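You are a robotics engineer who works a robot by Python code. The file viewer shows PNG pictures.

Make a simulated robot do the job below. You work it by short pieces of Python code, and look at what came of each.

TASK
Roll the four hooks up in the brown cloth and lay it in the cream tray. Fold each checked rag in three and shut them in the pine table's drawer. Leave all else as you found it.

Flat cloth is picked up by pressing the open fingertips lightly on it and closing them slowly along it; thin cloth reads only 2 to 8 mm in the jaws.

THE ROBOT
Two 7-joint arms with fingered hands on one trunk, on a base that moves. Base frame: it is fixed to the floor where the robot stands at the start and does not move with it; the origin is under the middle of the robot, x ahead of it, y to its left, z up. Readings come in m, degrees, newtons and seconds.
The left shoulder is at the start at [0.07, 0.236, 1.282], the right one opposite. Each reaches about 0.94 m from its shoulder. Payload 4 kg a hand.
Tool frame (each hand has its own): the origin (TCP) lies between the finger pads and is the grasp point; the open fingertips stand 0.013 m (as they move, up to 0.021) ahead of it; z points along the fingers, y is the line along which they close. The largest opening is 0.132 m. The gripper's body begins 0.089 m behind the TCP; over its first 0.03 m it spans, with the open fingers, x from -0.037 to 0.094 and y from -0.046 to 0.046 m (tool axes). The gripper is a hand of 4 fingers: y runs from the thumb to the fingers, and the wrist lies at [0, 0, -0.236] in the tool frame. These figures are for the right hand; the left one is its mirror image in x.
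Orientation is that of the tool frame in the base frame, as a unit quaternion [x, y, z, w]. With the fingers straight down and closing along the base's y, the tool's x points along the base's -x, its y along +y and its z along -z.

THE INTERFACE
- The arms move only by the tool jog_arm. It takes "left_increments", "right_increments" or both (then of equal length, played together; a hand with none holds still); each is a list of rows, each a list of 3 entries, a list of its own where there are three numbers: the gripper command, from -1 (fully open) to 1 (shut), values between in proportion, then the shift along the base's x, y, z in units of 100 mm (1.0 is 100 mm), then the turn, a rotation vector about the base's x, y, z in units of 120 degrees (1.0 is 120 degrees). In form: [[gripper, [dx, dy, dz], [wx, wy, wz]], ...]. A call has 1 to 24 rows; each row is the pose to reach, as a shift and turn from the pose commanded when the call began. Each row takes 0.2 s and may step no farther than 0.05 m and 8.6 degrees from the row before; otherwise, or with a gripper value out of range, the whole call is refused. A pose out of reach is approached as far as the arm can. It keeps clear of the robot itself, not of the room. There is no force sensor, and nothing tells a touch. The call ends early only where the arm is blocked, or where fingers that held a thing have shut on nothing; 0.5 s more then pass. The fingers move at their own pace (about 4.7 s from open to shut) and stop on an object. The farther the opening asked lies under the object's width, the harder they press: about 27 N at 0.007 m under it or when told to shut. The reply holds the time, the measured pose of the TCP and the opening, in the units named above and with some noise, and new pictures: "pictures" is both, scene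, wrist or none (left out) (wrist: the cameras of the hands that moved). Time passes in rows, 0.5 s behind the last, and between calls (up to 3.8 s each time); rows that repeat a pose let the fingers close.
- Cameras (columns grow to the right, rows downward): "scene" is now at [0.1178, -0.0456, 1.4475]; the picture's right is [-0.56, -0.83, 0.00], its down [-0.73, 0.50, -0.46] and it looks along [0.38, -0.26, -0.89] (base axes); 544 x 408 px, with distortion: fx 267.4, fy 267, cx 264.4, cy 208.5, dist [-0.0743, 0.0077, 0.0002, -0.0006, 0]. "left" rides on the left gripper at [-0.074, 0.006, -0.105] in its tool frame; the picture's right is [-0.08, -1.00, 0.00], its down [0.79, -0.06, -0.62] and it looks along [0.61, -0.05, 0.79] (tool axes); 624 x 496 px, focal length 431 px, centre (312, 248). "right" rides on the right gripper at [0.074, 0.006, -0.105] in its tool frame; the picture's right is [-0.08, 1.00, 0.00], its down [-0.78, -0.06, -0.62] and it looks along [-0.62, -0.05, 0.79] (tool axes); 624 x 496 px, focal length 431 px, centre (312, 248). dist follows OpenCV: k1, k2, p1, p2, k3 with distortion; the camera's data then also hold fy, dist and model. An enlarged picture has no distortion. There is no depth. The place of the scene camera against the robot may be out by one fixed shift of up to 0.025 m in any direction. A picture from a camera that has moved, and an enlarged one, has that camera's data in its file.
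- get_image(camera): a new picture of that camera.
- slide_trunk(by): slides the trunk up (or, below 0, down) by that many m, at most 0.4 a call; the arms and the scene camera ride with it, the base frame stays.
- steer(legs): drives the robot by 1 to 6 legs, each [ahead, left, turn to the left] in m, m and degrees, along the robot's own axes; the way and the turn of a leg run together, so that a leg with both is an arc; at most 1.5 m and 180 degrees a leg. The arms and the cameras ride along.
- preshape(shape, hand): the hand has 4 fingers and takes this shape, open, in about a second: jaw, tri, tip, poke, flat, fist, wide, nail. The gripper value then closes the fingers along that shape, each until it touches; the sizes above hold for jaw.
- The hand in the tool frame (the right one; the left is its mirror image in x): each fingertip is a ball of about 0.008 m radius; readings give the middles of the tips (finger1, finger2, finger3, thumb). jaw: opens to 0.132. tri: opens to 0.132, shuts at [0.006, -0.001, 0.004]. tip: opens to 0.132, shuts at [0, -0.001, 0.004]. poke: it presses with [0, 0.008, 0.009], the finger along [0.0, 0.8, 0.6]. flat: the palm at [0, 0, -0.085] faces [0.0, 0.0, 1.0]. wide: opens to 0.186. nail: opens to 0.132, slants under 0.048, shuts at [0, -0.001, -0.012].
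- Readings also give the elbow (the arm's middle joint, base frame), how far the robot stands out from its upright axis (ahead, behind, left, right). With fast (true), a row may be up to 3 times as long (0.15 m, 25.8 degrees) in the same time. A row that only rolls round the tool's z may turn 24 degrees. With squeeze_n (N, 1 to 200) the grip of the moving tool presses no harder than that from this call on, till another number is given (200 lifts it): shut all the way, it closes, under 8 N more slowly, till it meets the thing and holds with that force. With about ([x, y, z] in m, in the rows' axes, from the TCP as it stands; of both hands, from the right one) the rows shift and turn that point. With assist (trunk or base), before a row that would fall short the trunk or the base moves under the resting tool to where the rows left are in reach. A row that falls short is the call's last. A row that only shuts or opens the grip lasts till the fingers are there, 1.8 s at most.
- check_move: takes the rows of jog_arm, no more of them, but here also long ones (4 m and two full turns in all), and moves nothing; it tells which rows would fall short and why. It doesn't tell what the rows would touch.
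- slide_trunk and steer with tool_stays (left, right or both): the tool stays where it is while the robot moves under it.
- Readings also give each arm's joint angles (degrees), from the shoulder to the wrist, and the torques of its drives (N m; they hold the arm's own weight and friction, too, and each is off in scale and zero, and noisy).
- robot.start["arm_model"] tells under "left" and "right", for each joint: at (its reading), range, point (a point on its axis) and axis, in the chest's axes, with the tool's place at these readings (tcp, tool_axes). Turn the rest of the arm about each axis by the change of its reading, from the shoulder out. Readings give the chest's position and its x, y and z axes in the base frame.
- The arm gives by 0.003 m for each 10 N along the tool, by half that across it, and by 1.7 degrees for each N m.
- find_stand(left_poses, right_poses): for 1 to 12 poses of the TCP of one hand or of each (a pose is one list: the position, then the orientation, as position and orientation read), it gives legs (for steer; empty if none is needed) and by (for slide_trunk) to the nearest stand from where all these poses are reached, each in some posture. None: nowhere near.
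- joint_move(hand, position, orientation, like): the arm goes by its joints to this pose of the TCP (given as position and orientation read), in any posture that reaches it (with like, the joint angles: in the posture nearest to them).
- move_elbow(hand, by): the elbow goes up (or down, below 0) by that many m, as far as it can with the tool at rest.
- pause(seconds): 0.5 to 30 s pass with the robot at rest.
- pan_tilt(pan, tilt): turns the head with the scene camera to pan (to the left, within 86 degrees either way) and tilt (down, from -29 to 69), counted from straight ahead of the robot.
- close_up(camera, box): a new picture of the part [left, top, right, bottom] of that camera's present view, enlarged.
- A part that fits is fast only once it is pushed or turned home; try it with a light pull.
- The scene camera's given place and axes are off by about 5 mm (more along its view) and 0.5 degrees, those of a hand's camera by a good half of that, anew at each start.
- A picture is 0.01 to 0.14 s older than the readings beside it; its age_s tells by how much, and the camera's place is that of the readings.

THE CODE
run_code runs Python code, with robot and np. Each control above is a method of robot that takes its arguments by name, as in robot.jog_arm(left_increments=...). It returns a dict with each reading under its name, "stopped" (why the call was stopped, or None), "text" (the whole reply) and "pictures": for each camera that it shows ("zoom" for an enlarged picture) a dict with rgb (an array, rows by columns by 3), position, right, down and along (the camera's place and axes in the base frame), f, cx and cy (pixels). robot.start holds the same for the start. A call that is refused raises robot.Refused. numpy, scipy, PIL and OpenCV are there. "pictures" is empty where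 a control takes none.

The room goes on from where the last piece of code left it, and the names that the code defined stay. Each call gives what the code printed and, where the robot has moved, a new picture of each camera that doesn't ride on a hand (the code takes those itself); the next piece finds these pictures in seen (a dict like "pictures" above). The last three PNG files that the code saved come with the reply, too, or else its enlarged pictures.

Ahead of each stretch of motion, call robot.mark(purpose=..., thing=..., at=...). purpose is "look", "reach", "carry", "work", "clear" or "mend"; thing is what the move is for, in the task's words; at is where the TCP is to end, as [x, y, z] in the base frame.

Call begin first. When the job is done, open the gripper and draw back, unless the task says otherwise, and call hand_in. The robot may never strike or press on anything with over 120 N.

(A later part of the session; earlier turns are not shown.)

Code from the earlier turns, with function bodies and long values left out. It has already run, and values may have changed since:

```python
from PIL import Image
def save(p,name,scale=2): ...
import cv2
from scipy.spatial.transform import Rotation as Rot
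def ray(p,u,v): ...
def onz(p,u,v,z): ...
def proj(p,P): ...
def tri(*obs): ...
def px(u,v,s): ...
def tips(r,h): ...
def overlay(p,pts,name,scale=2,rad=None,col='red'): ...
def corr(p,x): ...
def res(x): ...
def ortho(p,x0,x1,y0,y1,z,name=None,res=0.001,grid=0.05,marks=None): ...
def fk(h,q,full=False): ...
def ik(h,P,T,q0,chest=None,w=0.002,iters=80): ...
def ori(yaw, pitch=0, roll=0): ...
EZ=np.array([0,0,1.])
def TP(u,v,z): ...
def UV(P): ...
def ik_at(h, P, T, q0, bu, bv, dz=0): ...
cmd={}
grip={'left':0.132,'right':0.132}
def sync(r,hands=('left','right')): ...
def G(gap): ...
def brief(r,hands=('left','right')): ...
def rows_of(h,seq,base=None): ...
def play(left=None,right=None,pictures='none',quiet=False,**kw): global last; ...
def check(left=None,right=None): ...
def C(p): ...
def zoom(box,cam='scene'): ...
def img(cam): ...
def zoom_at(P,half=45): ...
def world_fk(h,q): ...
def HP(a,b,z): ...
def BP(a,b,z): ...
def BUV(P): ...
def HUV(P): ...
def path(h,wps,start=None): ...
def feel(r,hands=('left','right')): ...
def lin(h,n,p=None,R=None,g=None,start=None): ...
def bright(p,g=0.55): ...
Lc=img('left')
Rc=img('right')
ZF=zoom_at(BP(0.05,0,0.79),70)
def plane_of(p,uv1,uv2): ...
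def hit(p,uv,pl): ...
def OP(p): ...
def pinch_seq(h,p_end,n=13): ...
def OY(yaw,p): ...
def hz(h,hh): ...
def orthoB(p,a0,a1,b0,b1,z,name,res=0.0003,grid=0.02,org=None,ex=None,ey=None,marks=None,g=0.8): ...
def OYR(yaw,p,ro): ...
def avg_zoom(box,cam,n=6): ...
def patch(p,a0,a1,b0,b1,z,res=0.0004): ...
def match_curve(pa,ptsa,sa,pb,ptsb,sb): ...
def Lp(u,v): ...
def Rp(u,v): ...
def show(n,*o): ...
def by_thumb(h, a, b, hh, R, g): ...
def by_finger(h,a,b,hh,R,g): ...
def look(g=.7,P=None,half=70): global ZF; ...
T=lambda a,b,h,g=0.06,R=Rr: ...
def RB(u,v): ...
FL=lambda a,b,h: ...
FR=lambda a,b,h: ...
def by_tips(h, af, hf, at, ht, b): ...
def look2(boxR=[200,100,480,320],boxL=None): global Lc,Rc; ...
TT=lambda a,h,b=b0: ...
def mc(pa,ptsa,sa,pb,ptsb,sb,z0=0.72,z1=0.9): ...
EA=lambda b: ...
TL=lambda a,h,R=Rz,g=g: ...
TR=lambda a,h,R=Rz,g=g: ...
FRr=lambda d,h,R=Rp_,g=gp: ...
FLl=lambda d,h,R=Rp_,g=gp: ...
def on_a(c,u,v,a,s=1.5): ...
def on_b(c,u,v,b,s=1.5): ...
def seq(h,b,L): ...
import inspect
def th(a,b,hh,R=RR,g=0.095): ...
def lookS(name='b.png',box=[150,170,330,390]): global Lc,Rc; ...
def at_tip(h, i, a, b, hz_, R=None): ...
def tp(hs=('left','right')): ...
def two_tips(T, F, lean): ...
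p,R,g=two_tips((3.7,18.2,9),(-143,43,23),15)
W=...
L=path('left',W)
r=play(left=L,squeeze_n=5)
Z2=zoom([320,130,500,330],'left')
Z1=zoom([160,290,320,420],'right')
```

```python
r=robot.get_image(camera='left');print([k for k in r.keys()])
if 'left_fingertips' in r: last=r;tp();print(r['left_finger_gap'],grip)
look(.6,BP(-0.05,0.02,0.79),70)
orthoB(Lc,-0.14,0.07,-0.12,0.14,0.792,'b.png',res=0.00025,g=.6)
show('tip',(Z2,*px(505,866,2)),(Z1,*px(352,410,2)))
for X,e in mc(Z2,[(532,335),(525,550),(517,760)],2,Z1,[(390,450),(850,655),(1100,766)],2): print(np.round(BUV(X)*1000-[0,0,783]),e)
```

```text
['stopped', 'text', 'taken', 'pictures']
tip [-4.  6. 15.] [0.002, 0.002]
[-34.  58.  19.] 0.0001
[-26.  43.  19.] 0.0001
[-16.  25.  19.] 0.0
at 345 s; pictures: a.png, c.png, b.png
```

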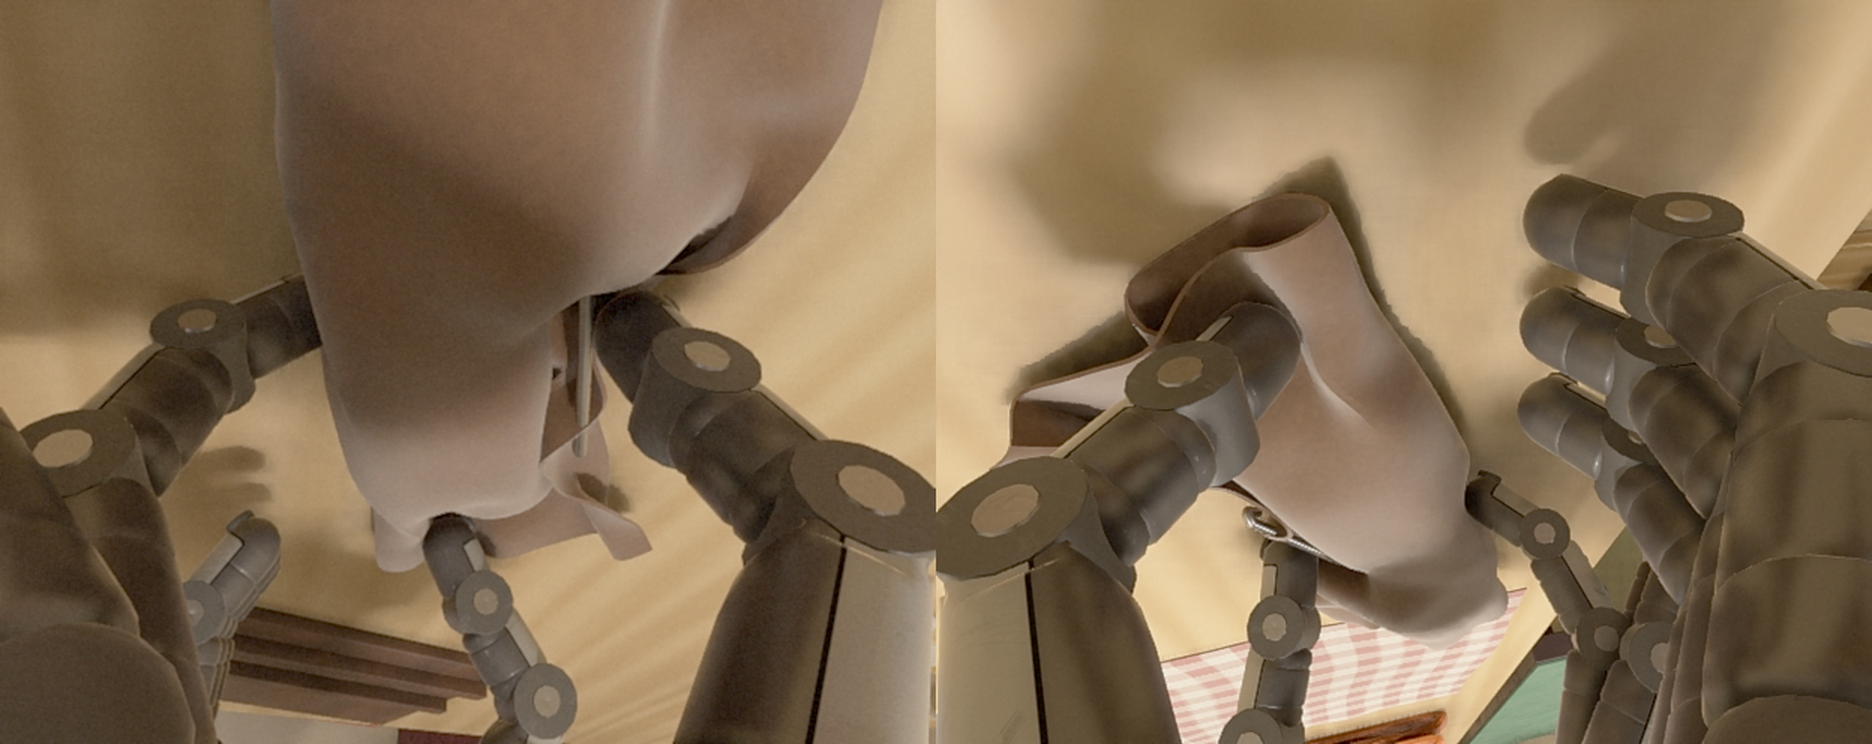

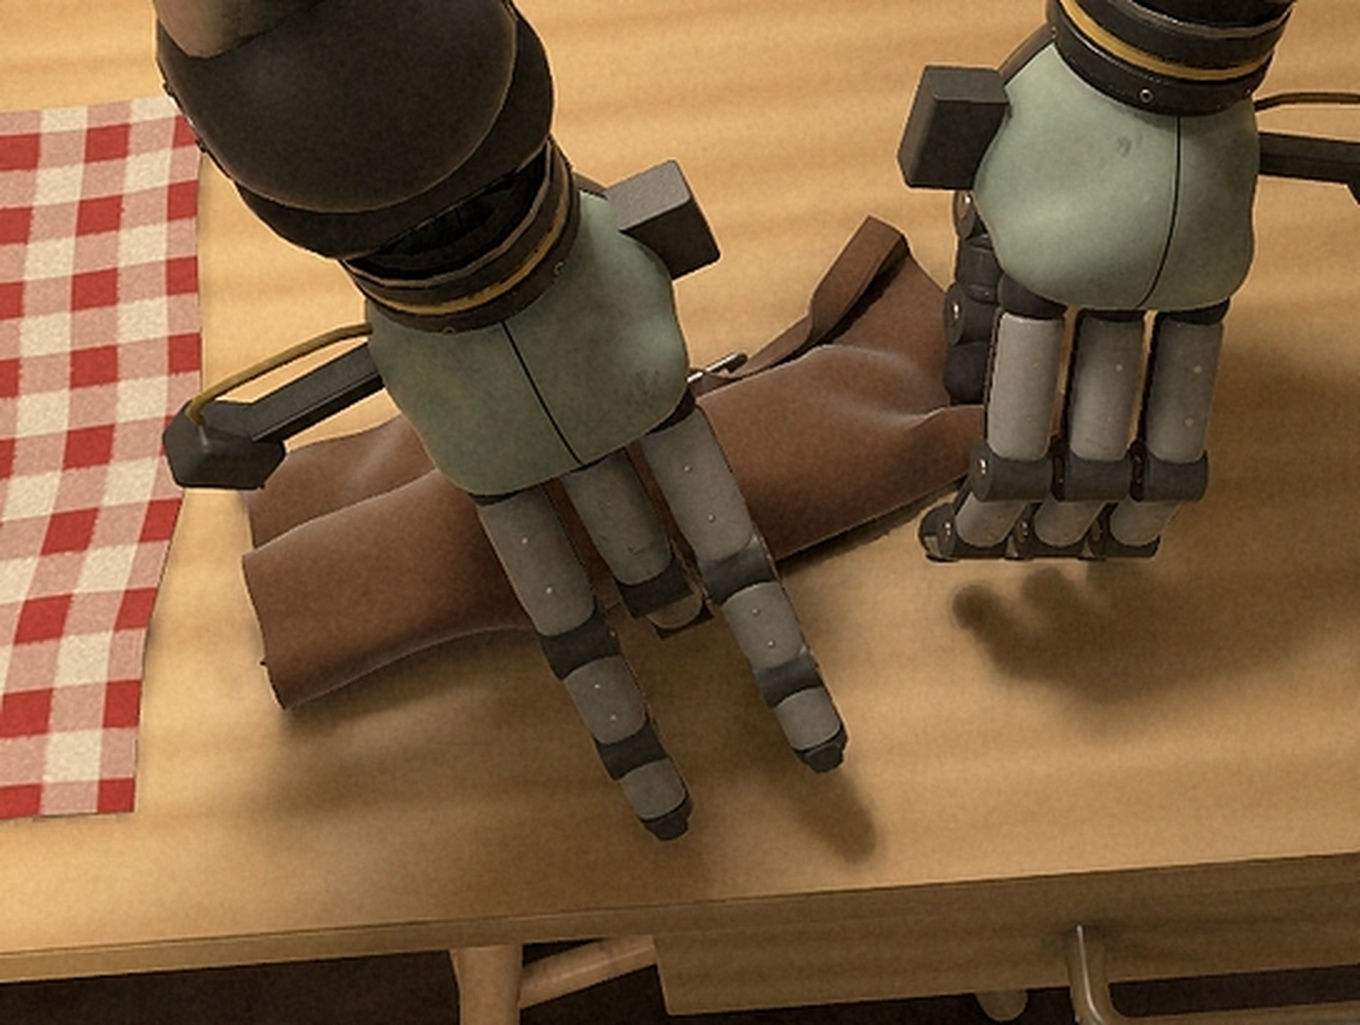

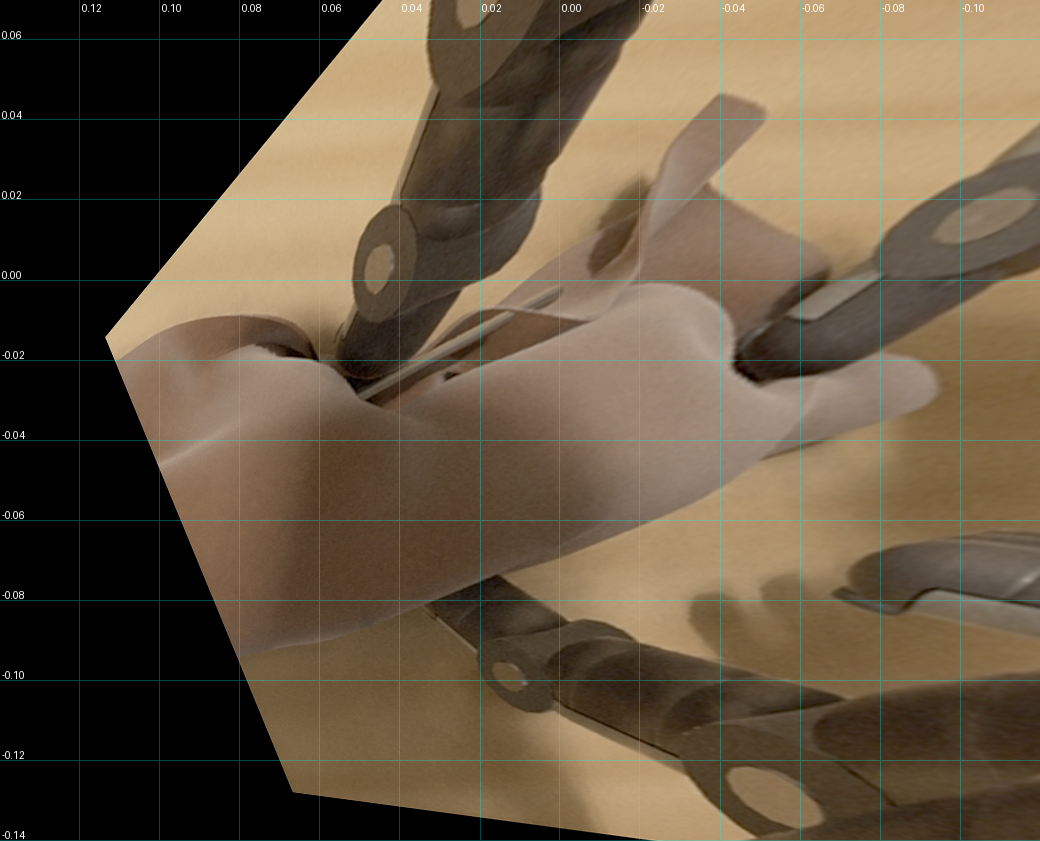

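```python
F0=(-87,20,8.5)
W=[(3,)+two_tips((6,44,9),F0,12),(3,)+two_tips((19,22,10),F0,12),(3,)+two_tips((21,4,10),F0,12)]
L=path('left',W);check(left=L)
r=play(left=L,squeeze_n=10);tp()
look(.6,BP(-0.05,0.02,0.79),70)
```

```text
every row is in reach
left fingertips at the last pose, as now bent (base frame): [[0.46, 0.05, 0.8], [0.518, 0.007, 0.791], [0.447, 0.007, 0.81], [0.585, -0.011, 0.793]]
NOTE ["left joints allow a turn about the tool's z of: [160.0, -220.0]"]
l uvz [0.5475 0.0533 0.7971] err [1.1 0.3 0.4] gap 0.0865 q [84, 17, -114, 86, -53, 2, -32]
left [[-131.9, 52.9, 19.9], [-86.2, 20.0, 8.4], [-136.3, 8.8, 28.1], [19.4, 4.6, 10.9]]
right [[-71.4, -102.1, 19.1], [-73.0, -80.4, 26.0], [-76.5, -58.6, 32.4], [-13.3, -70.8, 14.2]]
at 347 s; pictures: scene, a.png, c.png
```

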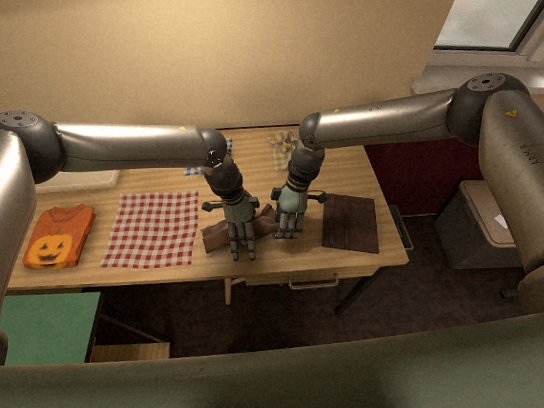

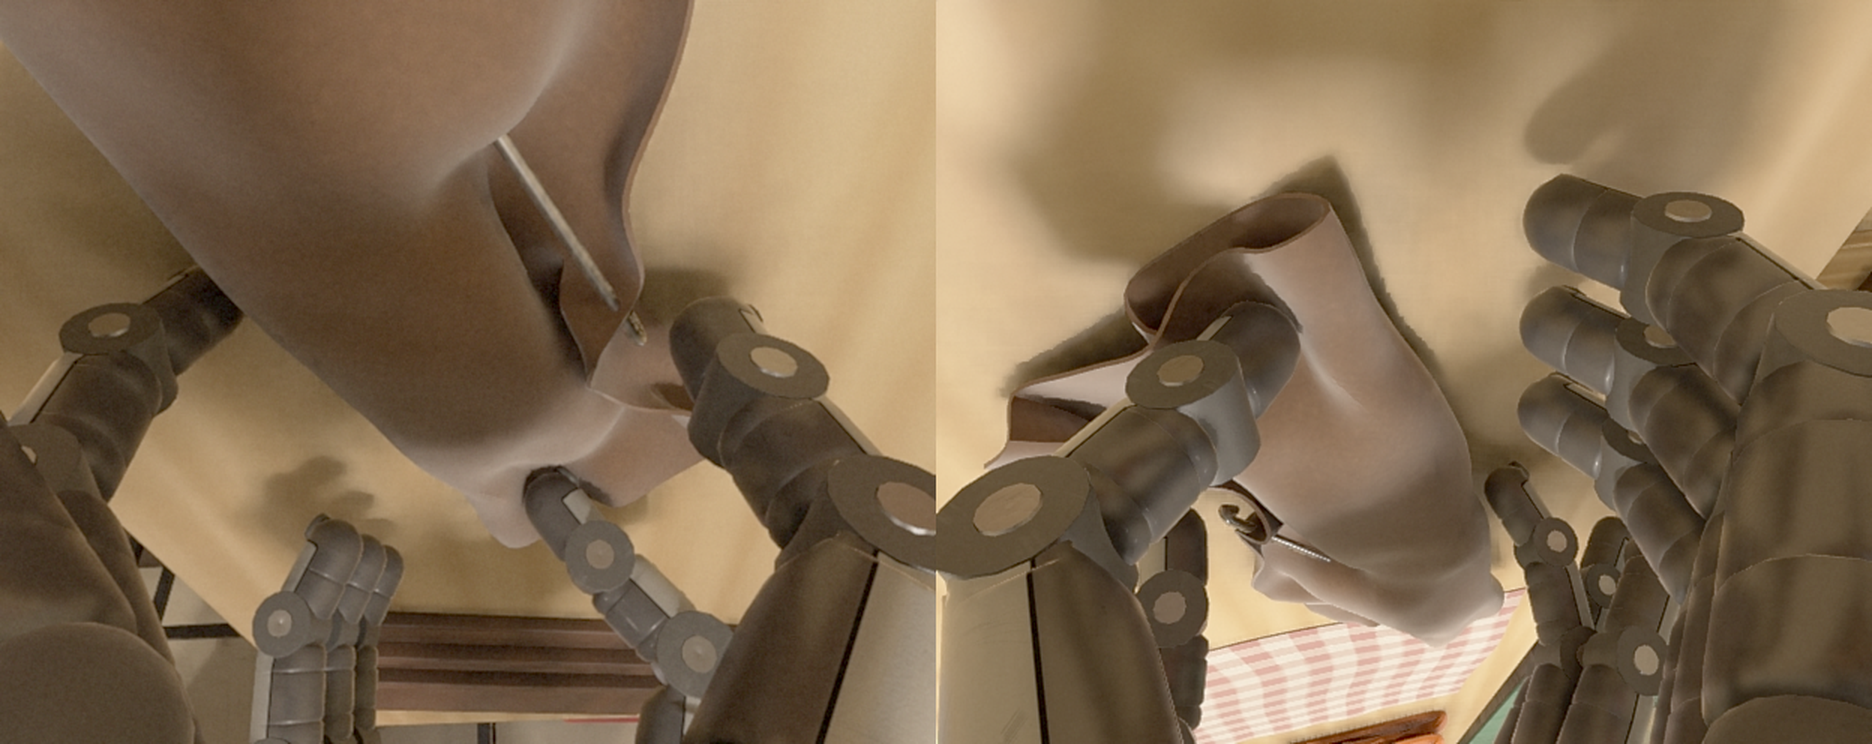

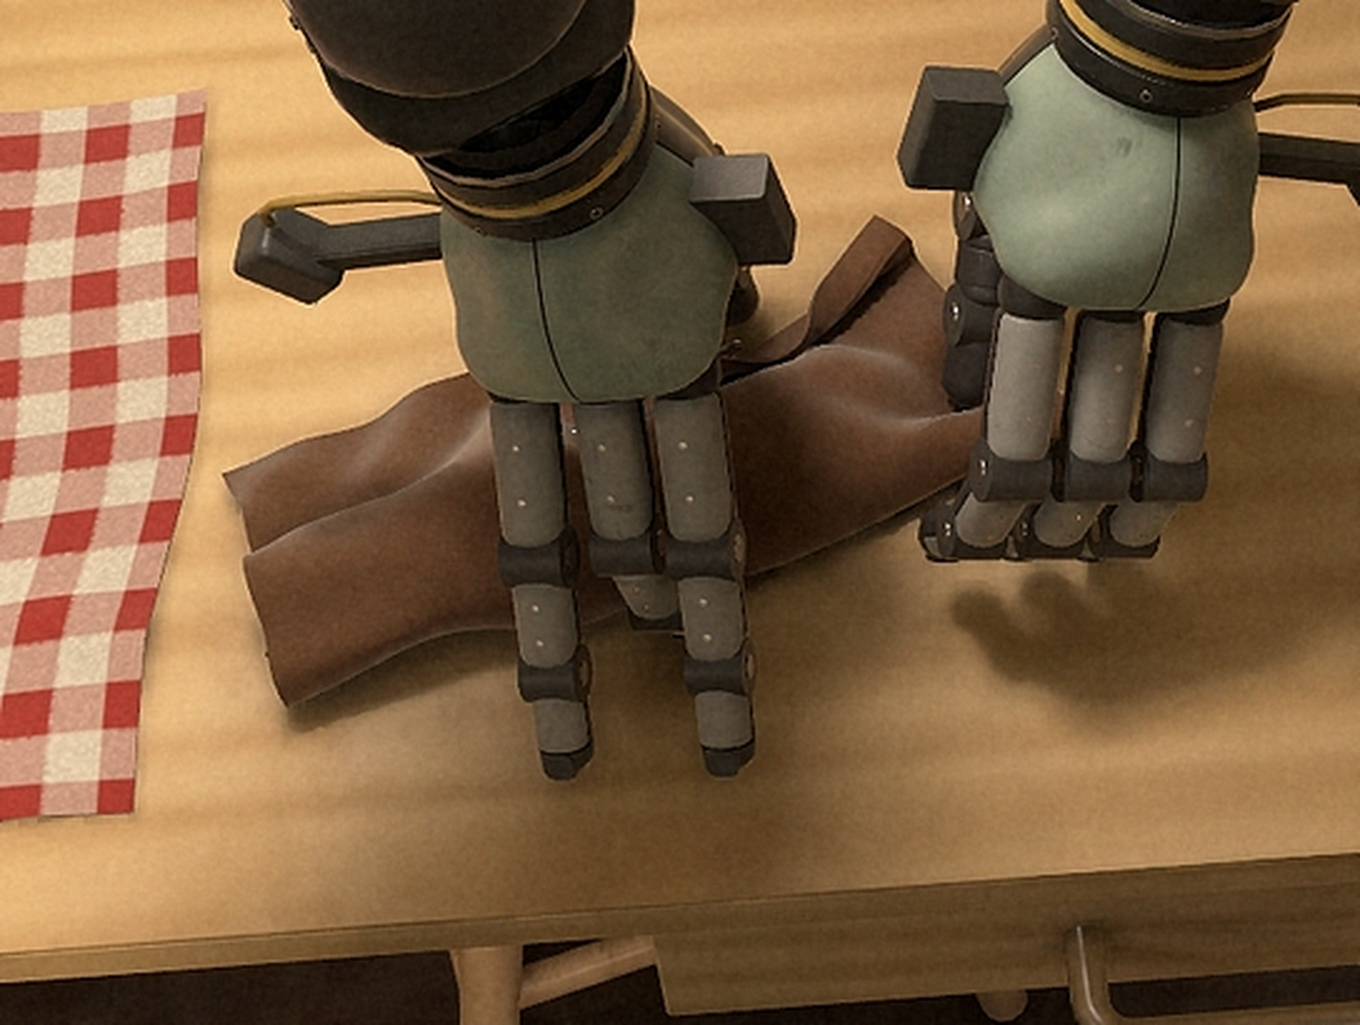

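```python
Z2=zoom([300,70,500,290],'left');Z1=zoom([150,290,310,420],'right')
Image.fromarray(cv2.resize(bright(Z2,.5)['rgb'],None,fx=2,fy=2,interpolation=cv2.INTER_CUBIC)).save('b.png')
Image.fromarray(cv2.resize(bright(Z1,.6)['rgb'],None,fx=2,fy=2,interpolation=cv2.INTER_CUBIC)).save('a.png')
orthoB(Lc,-0.14,0.07,-0.12,0.14,0.795,'c.png',res=0.00025,g=.6)
show('tip',(Lc,*px(641,341,1.5)),(Rc,*px(1224-936,514,1.5)))
for X,e in mc(Lc,[(502,142),(560,225),(612,300)],1.5,Rc,[(1228-936,521),(1400-936,589)],1.5): print(np.round(BUV(X)*1000-[0,0,783]),e)
```

```text
tip [ 3.  9. 12.] [0.0005, 0.0005]
[-25.  57.  14.] 0.0
[-15.  41.  14.] 0.0002
[-5. 23. 14.] 0.0002
at 347 s; pictures: b.png, a.png, c.png
```

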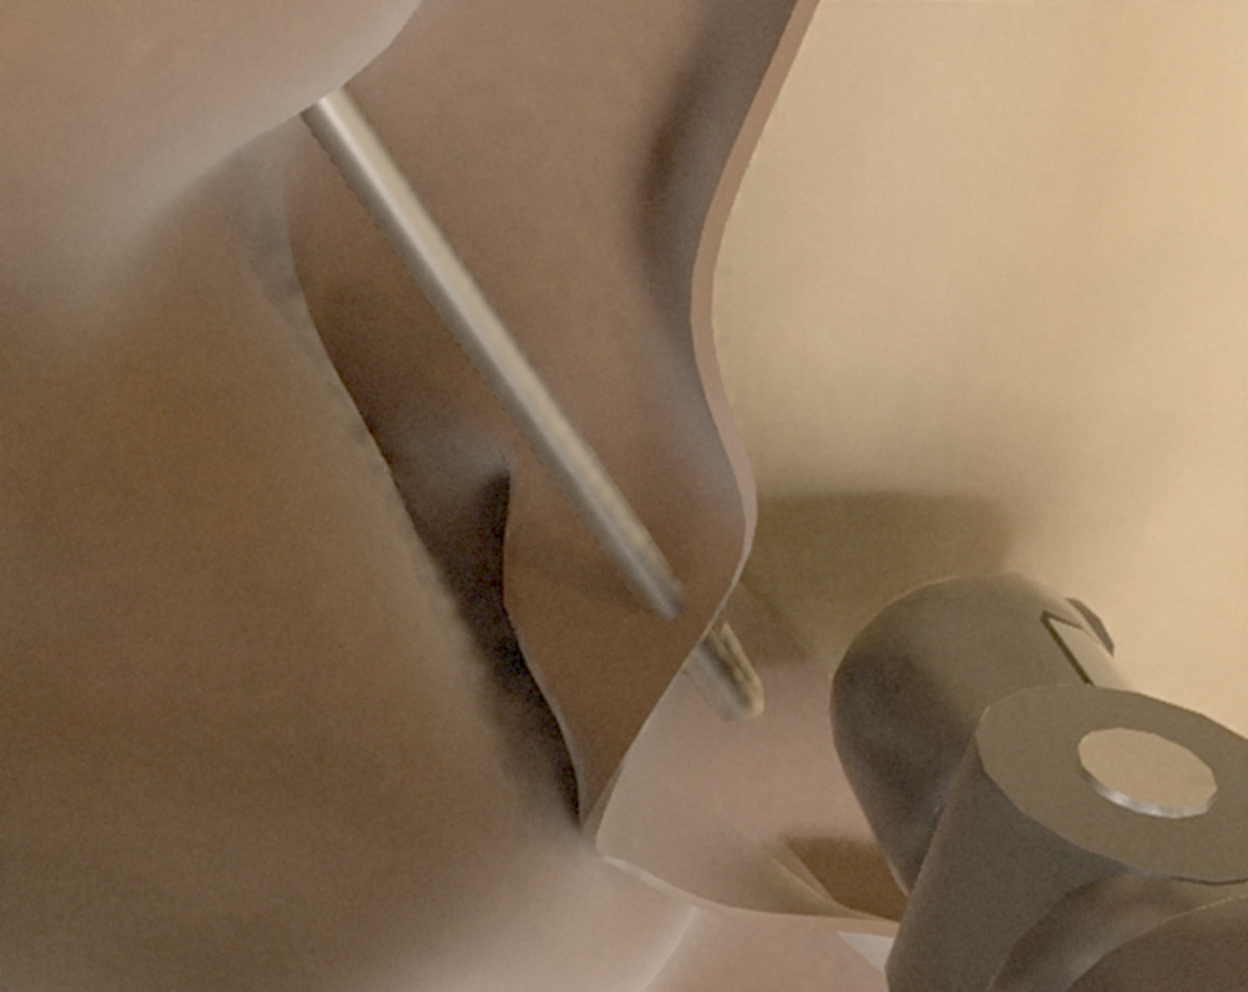

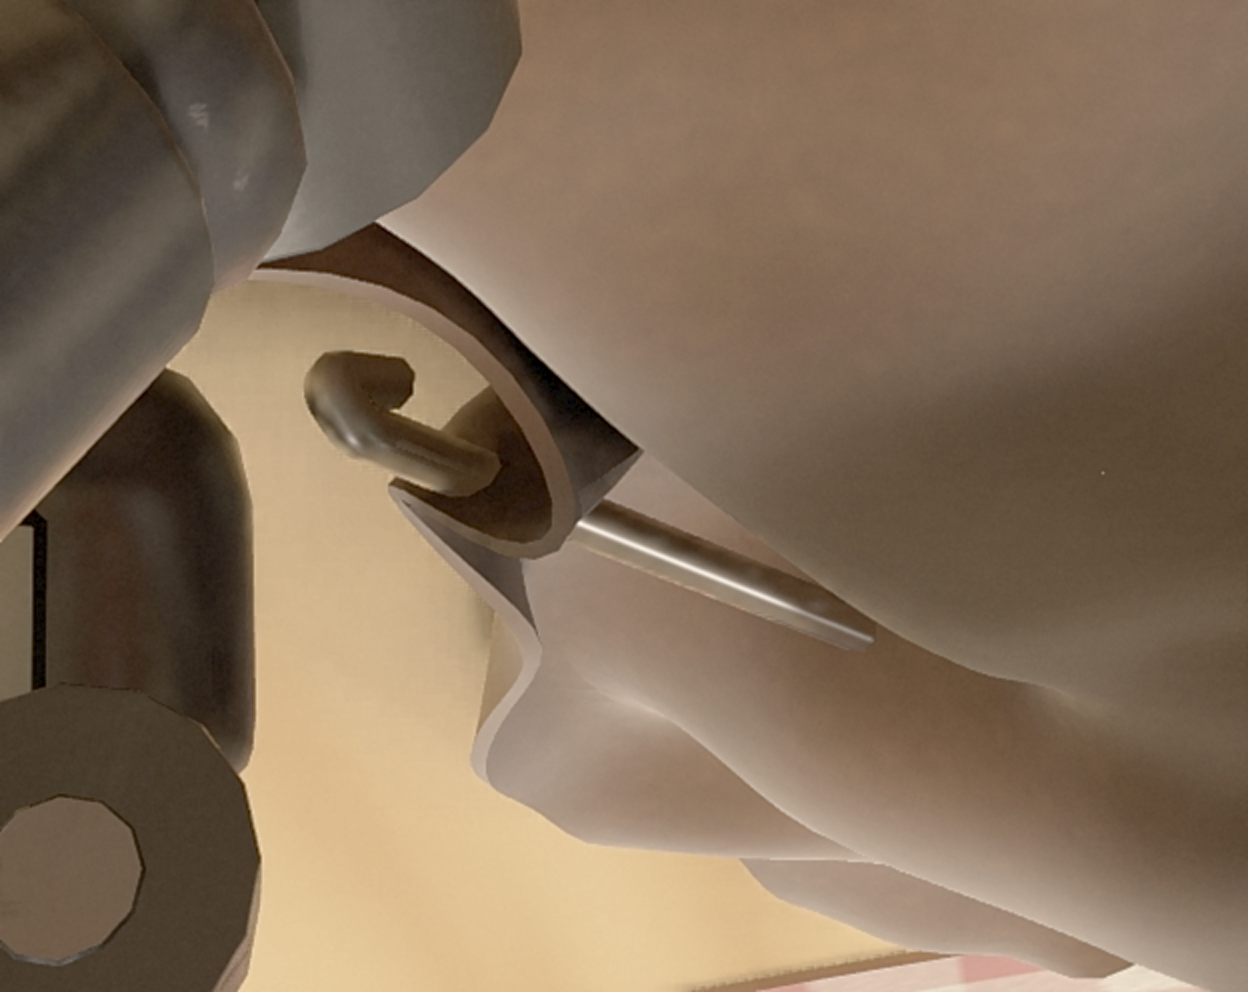

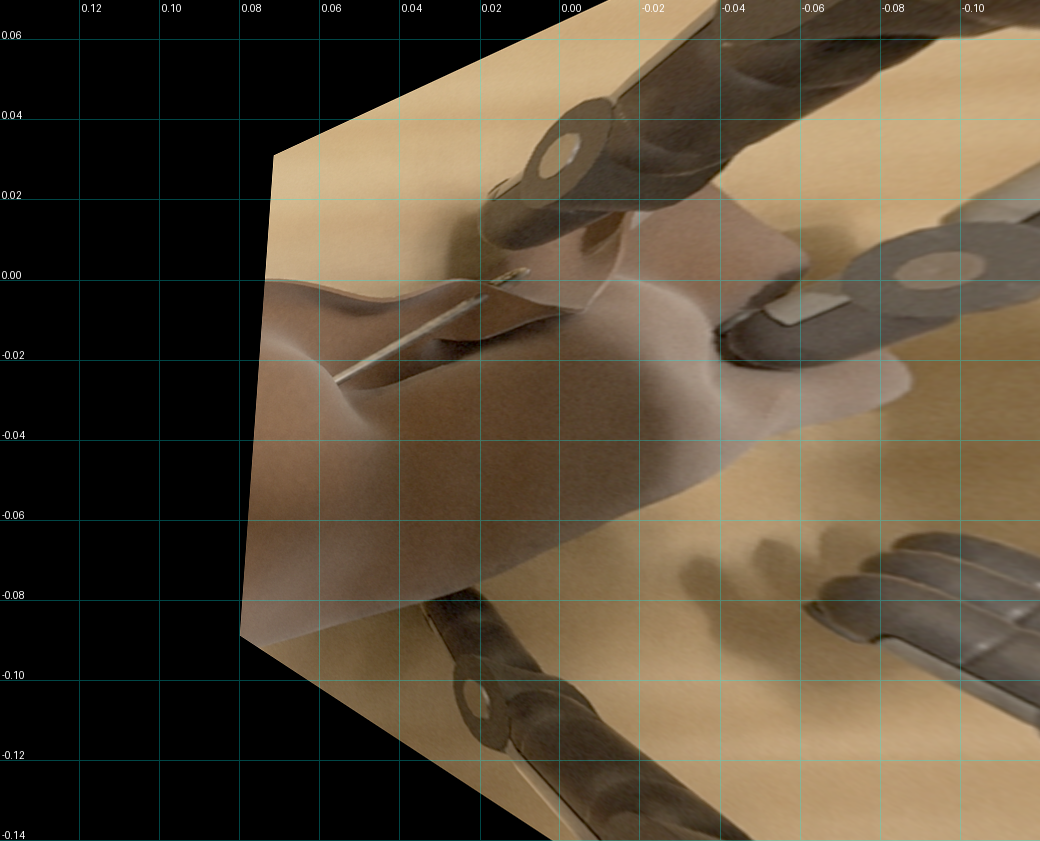

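```python
F0=(-86,24,8.5)
W=[(2,)+two_tips((15,1,11.5),(-86.5,22,8.5),12),(7,)+two_tips((-1,21,12),F0,12)]
L=path('left',W);L+=[L[-1]]
r=play(left=L);tp();feel(r)
look(.6,BP(-0.05,0.02,0.79),70)
```

```text
NOTE ["left joints allow a turn about the tool's z of: [160.0, -210.0]"]
l uvz [0.5364 0.0643 0.7975] err [ 0.4  0.8 -0.2] gap 0.0545 q [84, 21, -113, 92, -52, -4, -25]
left [[-139.5, 51.1, 12.2], [-76.6, 24.9, 8.7], [-142.2, 6.7, 21.2], [-5.8, 22.4, 12.6]]
right [[-71.3, -102.0, 18.8], [-72.9, -80.2, 25.7], [-76.4, -58.5, 32.1], [-13.4, -70.7, 14.5]]
l tq [19.55, 0.52, 8.56, 0.94, 0.28, -0.1, -0.15] tips [[95.4, -6.3], [31.8, 4.5], [96.1, -6.1], [-39.2, 3.6]]
r tq [22.36, 0.59, 6.4, -1.11, -0.1, 0.05, 0.05] tips [[30.1, 5.1], [29.8, 4.6], [31.2, 5.0], [-31.5, 3.4]]
at 351 s; pictures: scene, a.png, c.png
```

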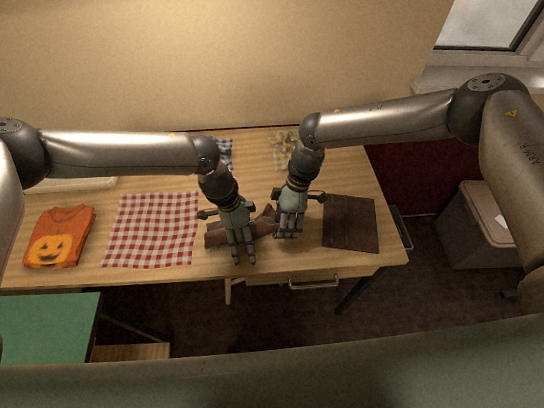

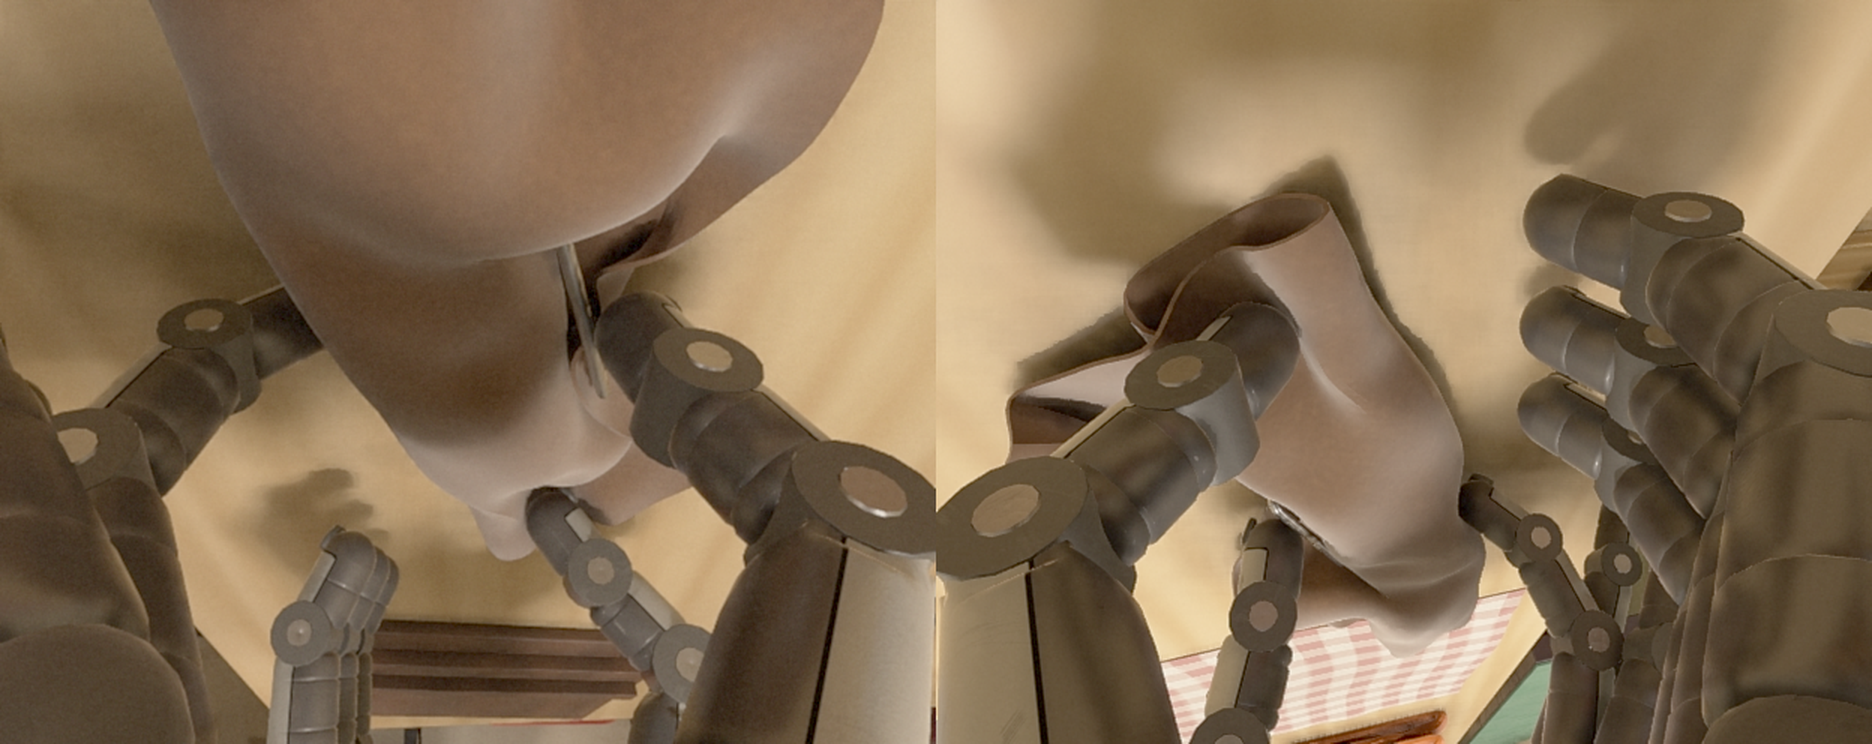

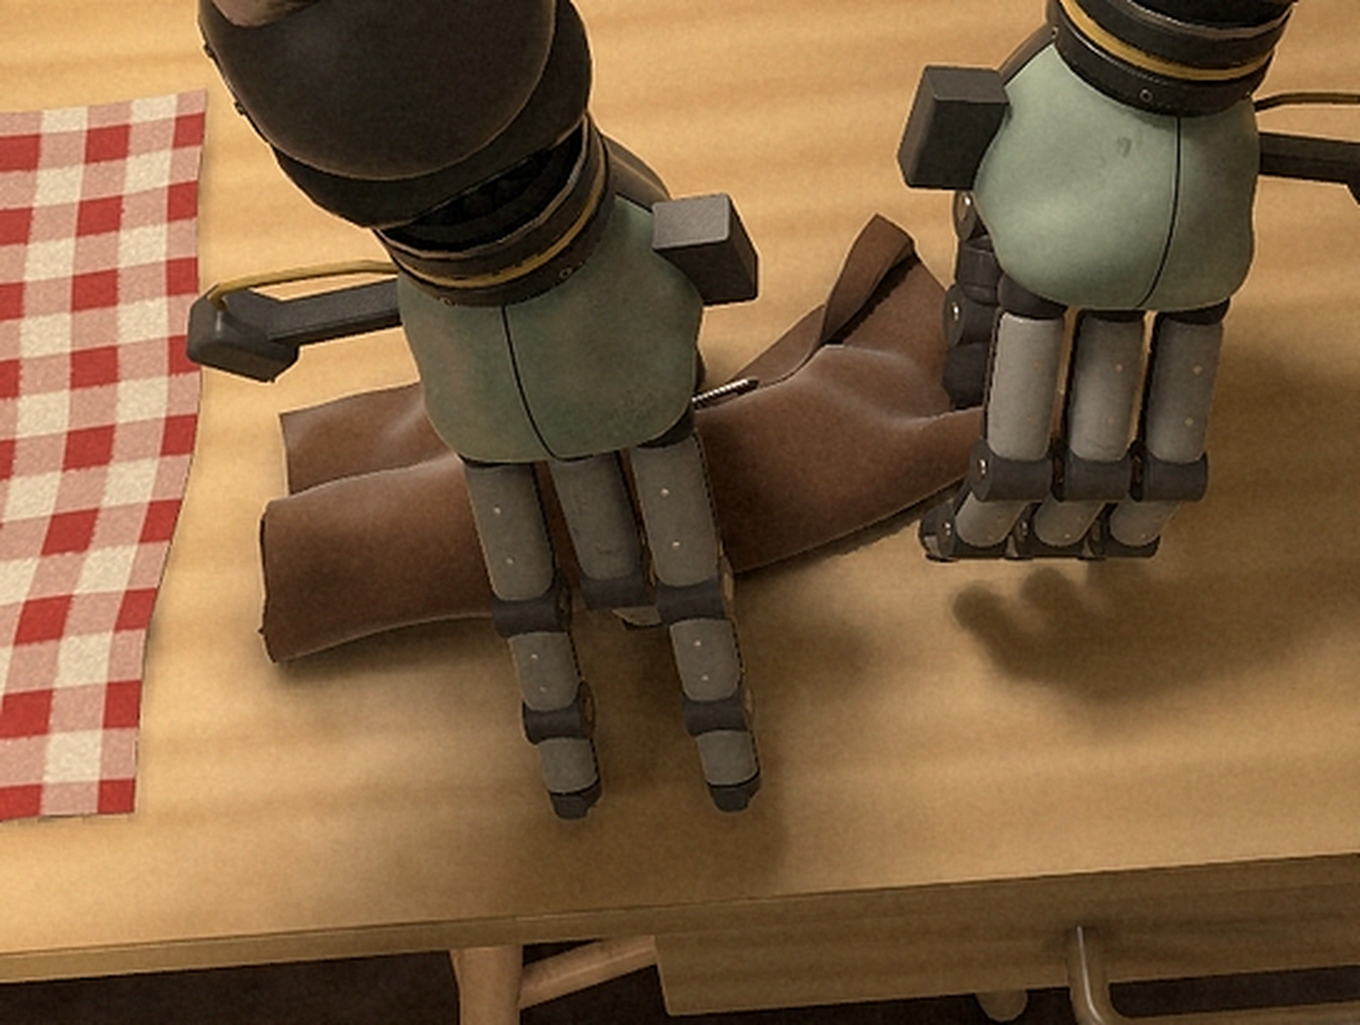

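```python
Z2=zoom([320,130,480,310],'left');Z1=zoom([160,290,320,420],'right')
Image.fromarray(cv2.resize(bright(Z2,.45)['rgb'],None,fx=2,fy=2,interpolation=cv2.INTER_CUBIC)).save('b.png')
Image.fromarray(cv2.resize(bright(Z1,.55)['rgb'],None,fx=2,fy=2,interpolation=cv2.INTER_CUBIC)).save('a.png')
orthoB(ZF,-0.14,0.07,-0.12,0.16,0.797,'c.png',res=0.00025)
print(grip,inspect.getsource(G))
show('tip',(Lc,*px(603,397,1.5)),(ZF,*px(755,384,2.5)))
```

```text
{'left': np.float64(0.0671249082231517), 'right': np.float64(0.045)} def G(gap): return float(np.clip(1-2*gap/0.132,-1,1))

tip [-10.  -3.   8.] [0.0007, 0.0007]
at 351 s; pictures: b.png, a.png, c.png
```

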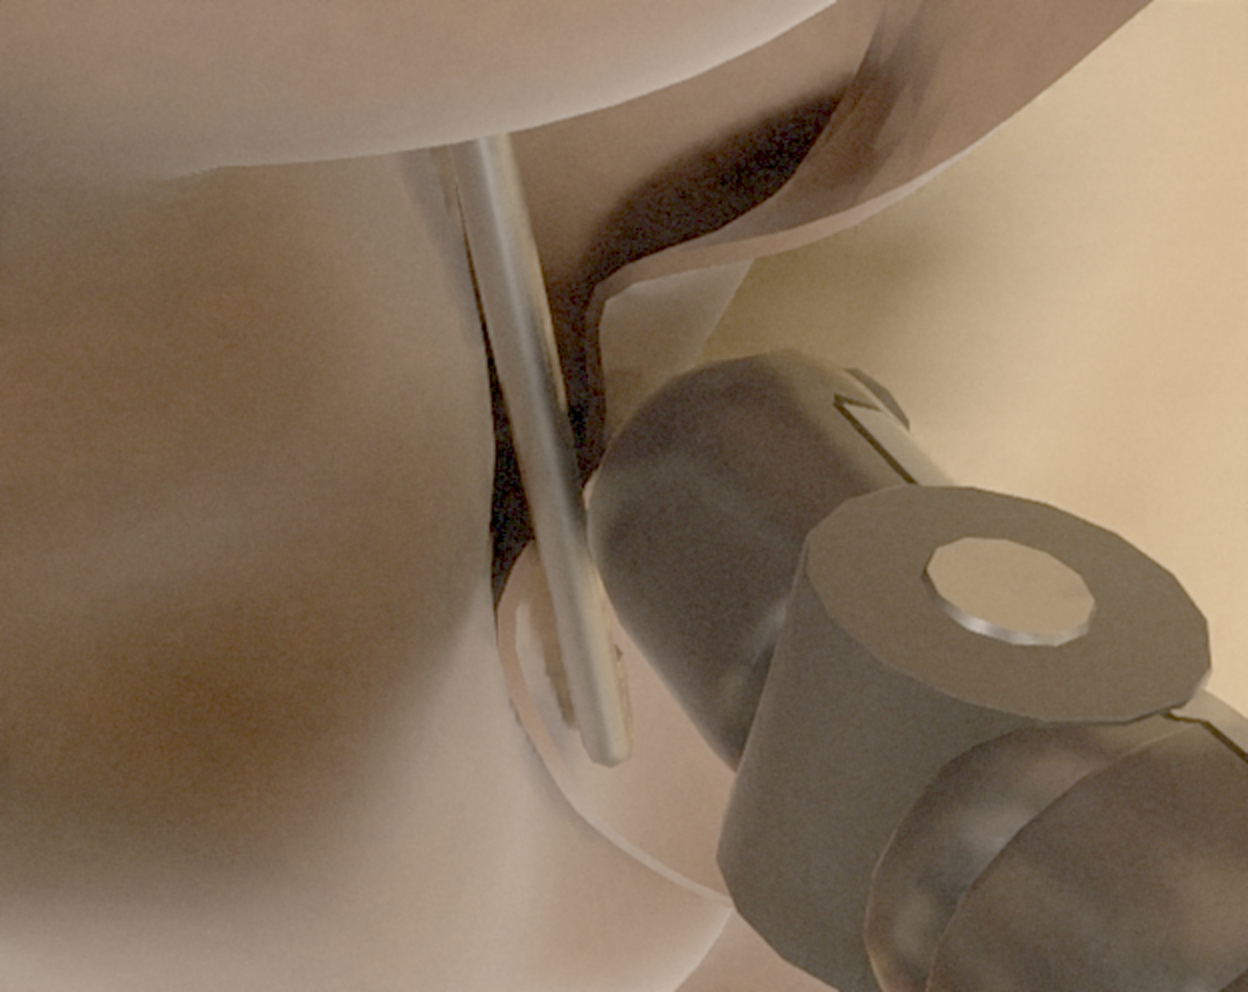

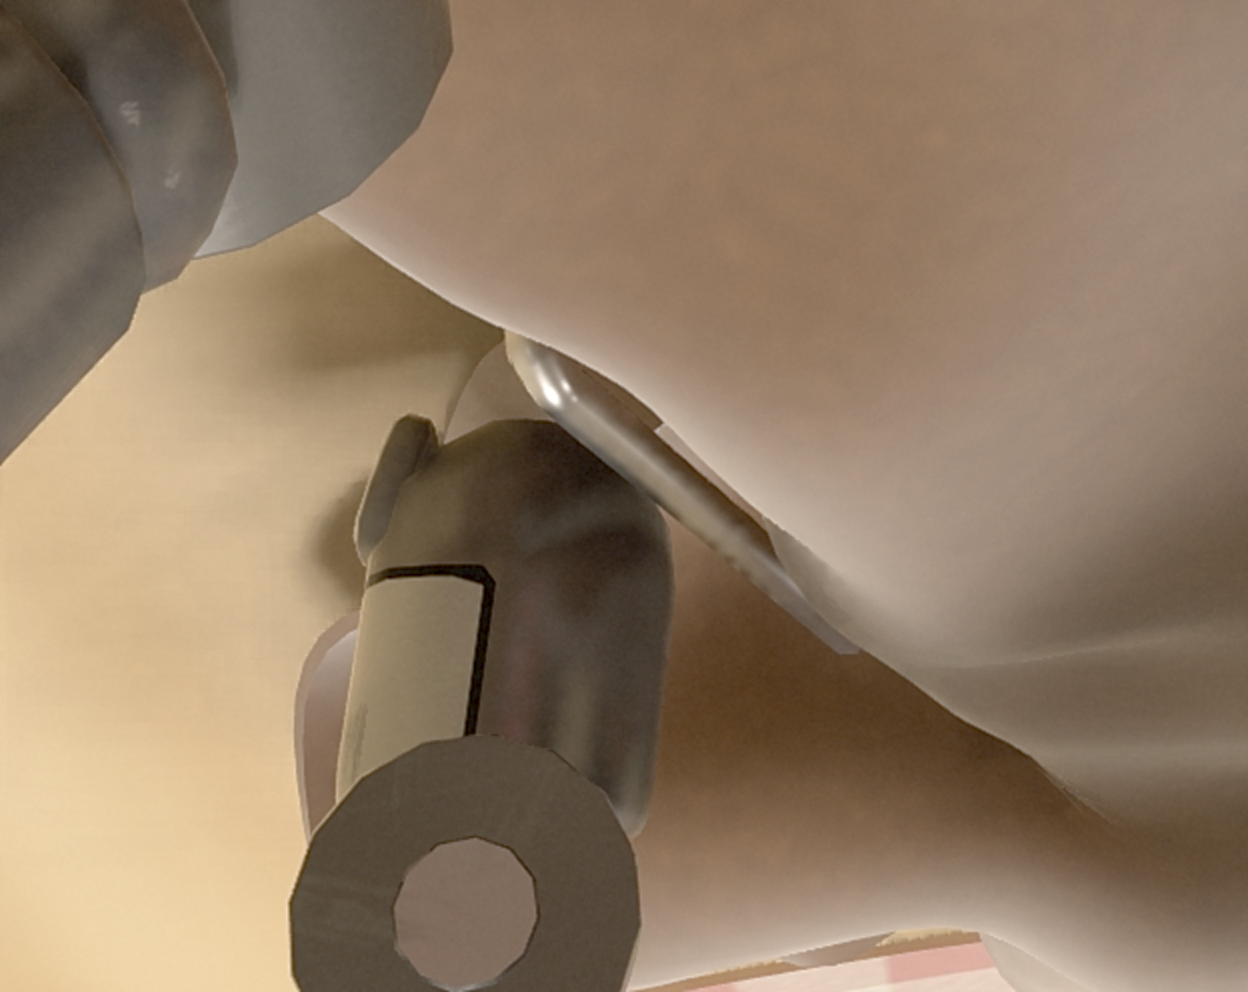

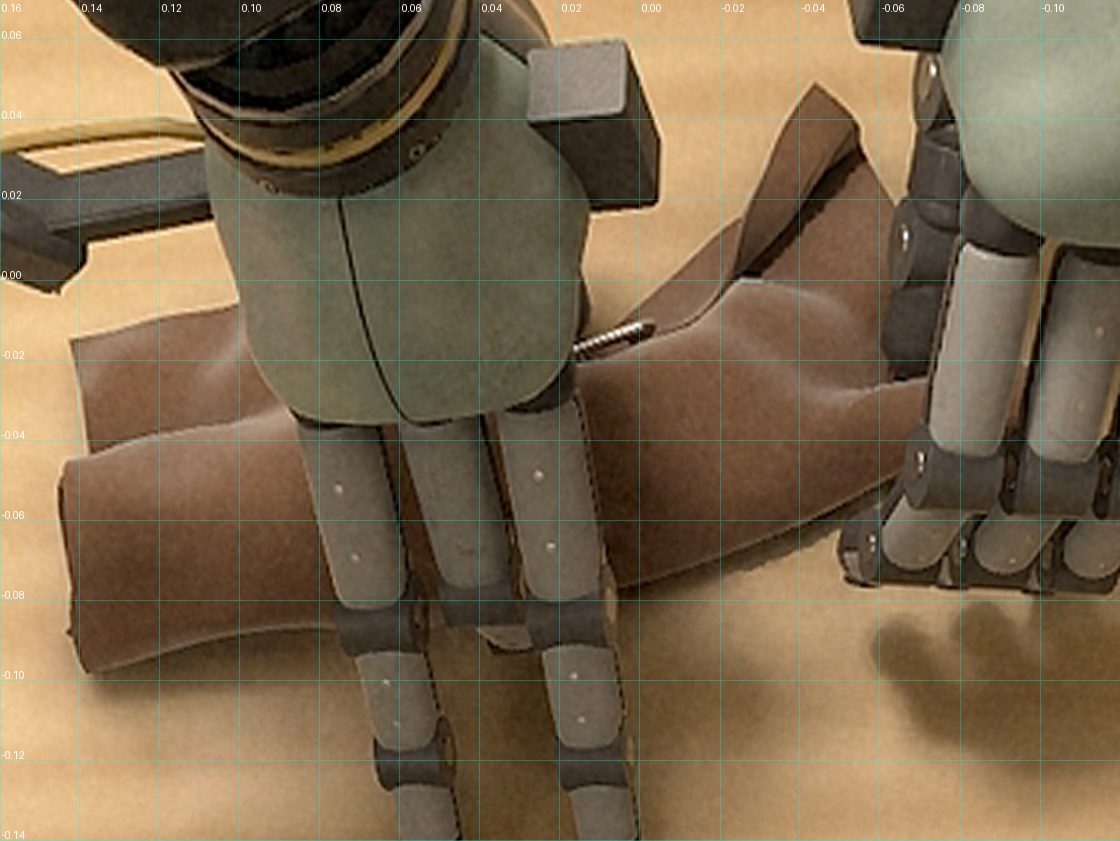

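```python
p1,R1,_=two_tips((11,20,13),(-82,24,9),12)
p2,R2,_=two_tips((14,-12,13),(-83,14,9),12)
L=path('left',[(3,p1,R1,0.082),(5,p2,R2,0.087)]);L+=[L[-1]]
check(left=L)
r=play(left=L);tp()
look(.6,BP(-0.05,0.02,0.79),70)
Z2=zoom([300,70,500,290],'left');Z1=zoom([150,290,310,420],'right')
Image.fromarray(np.concatenate([cv2.resize(bright(z,.5)['rgb'],None,fx=1.5,fy=1.5,interpolation=cv2.INTER_CUBIC) for z in (Z2,Z1)],1)).save('b.png')
```

```text
every row is in reach
left fingertips at the last pose, as now bent (base frame): [[0.466, 0.048, 0.796], [0.517, 0.0, 0.792], [0.446, 0.008, 0.808], [0.581, -0.026, 0.796]]
NOTE ["left joints allow a turn about the tool's z of: [150.0, -230.0]"]
l uvz [0.5452 0.043  0.7991] err [0.6 0.8 0.7] gap 0.0828 q [85, 16, -115, 86, -52, 2, -37]
left [[-128.2, 54.2, 20.1], [-85.1, 15.6, 9.2], [-138.6, 9.8, 26.9], [14.8, -11.2, 14.7]]
right [[-71.2, -102.1, 19.0], [-72.8, -80.3, 25.9], [-76.3, -58.6, 32.3], [-13.4, -70.5, 13.7]]
at 353 s; pictures: scene, a.png, c.png, b.png
```

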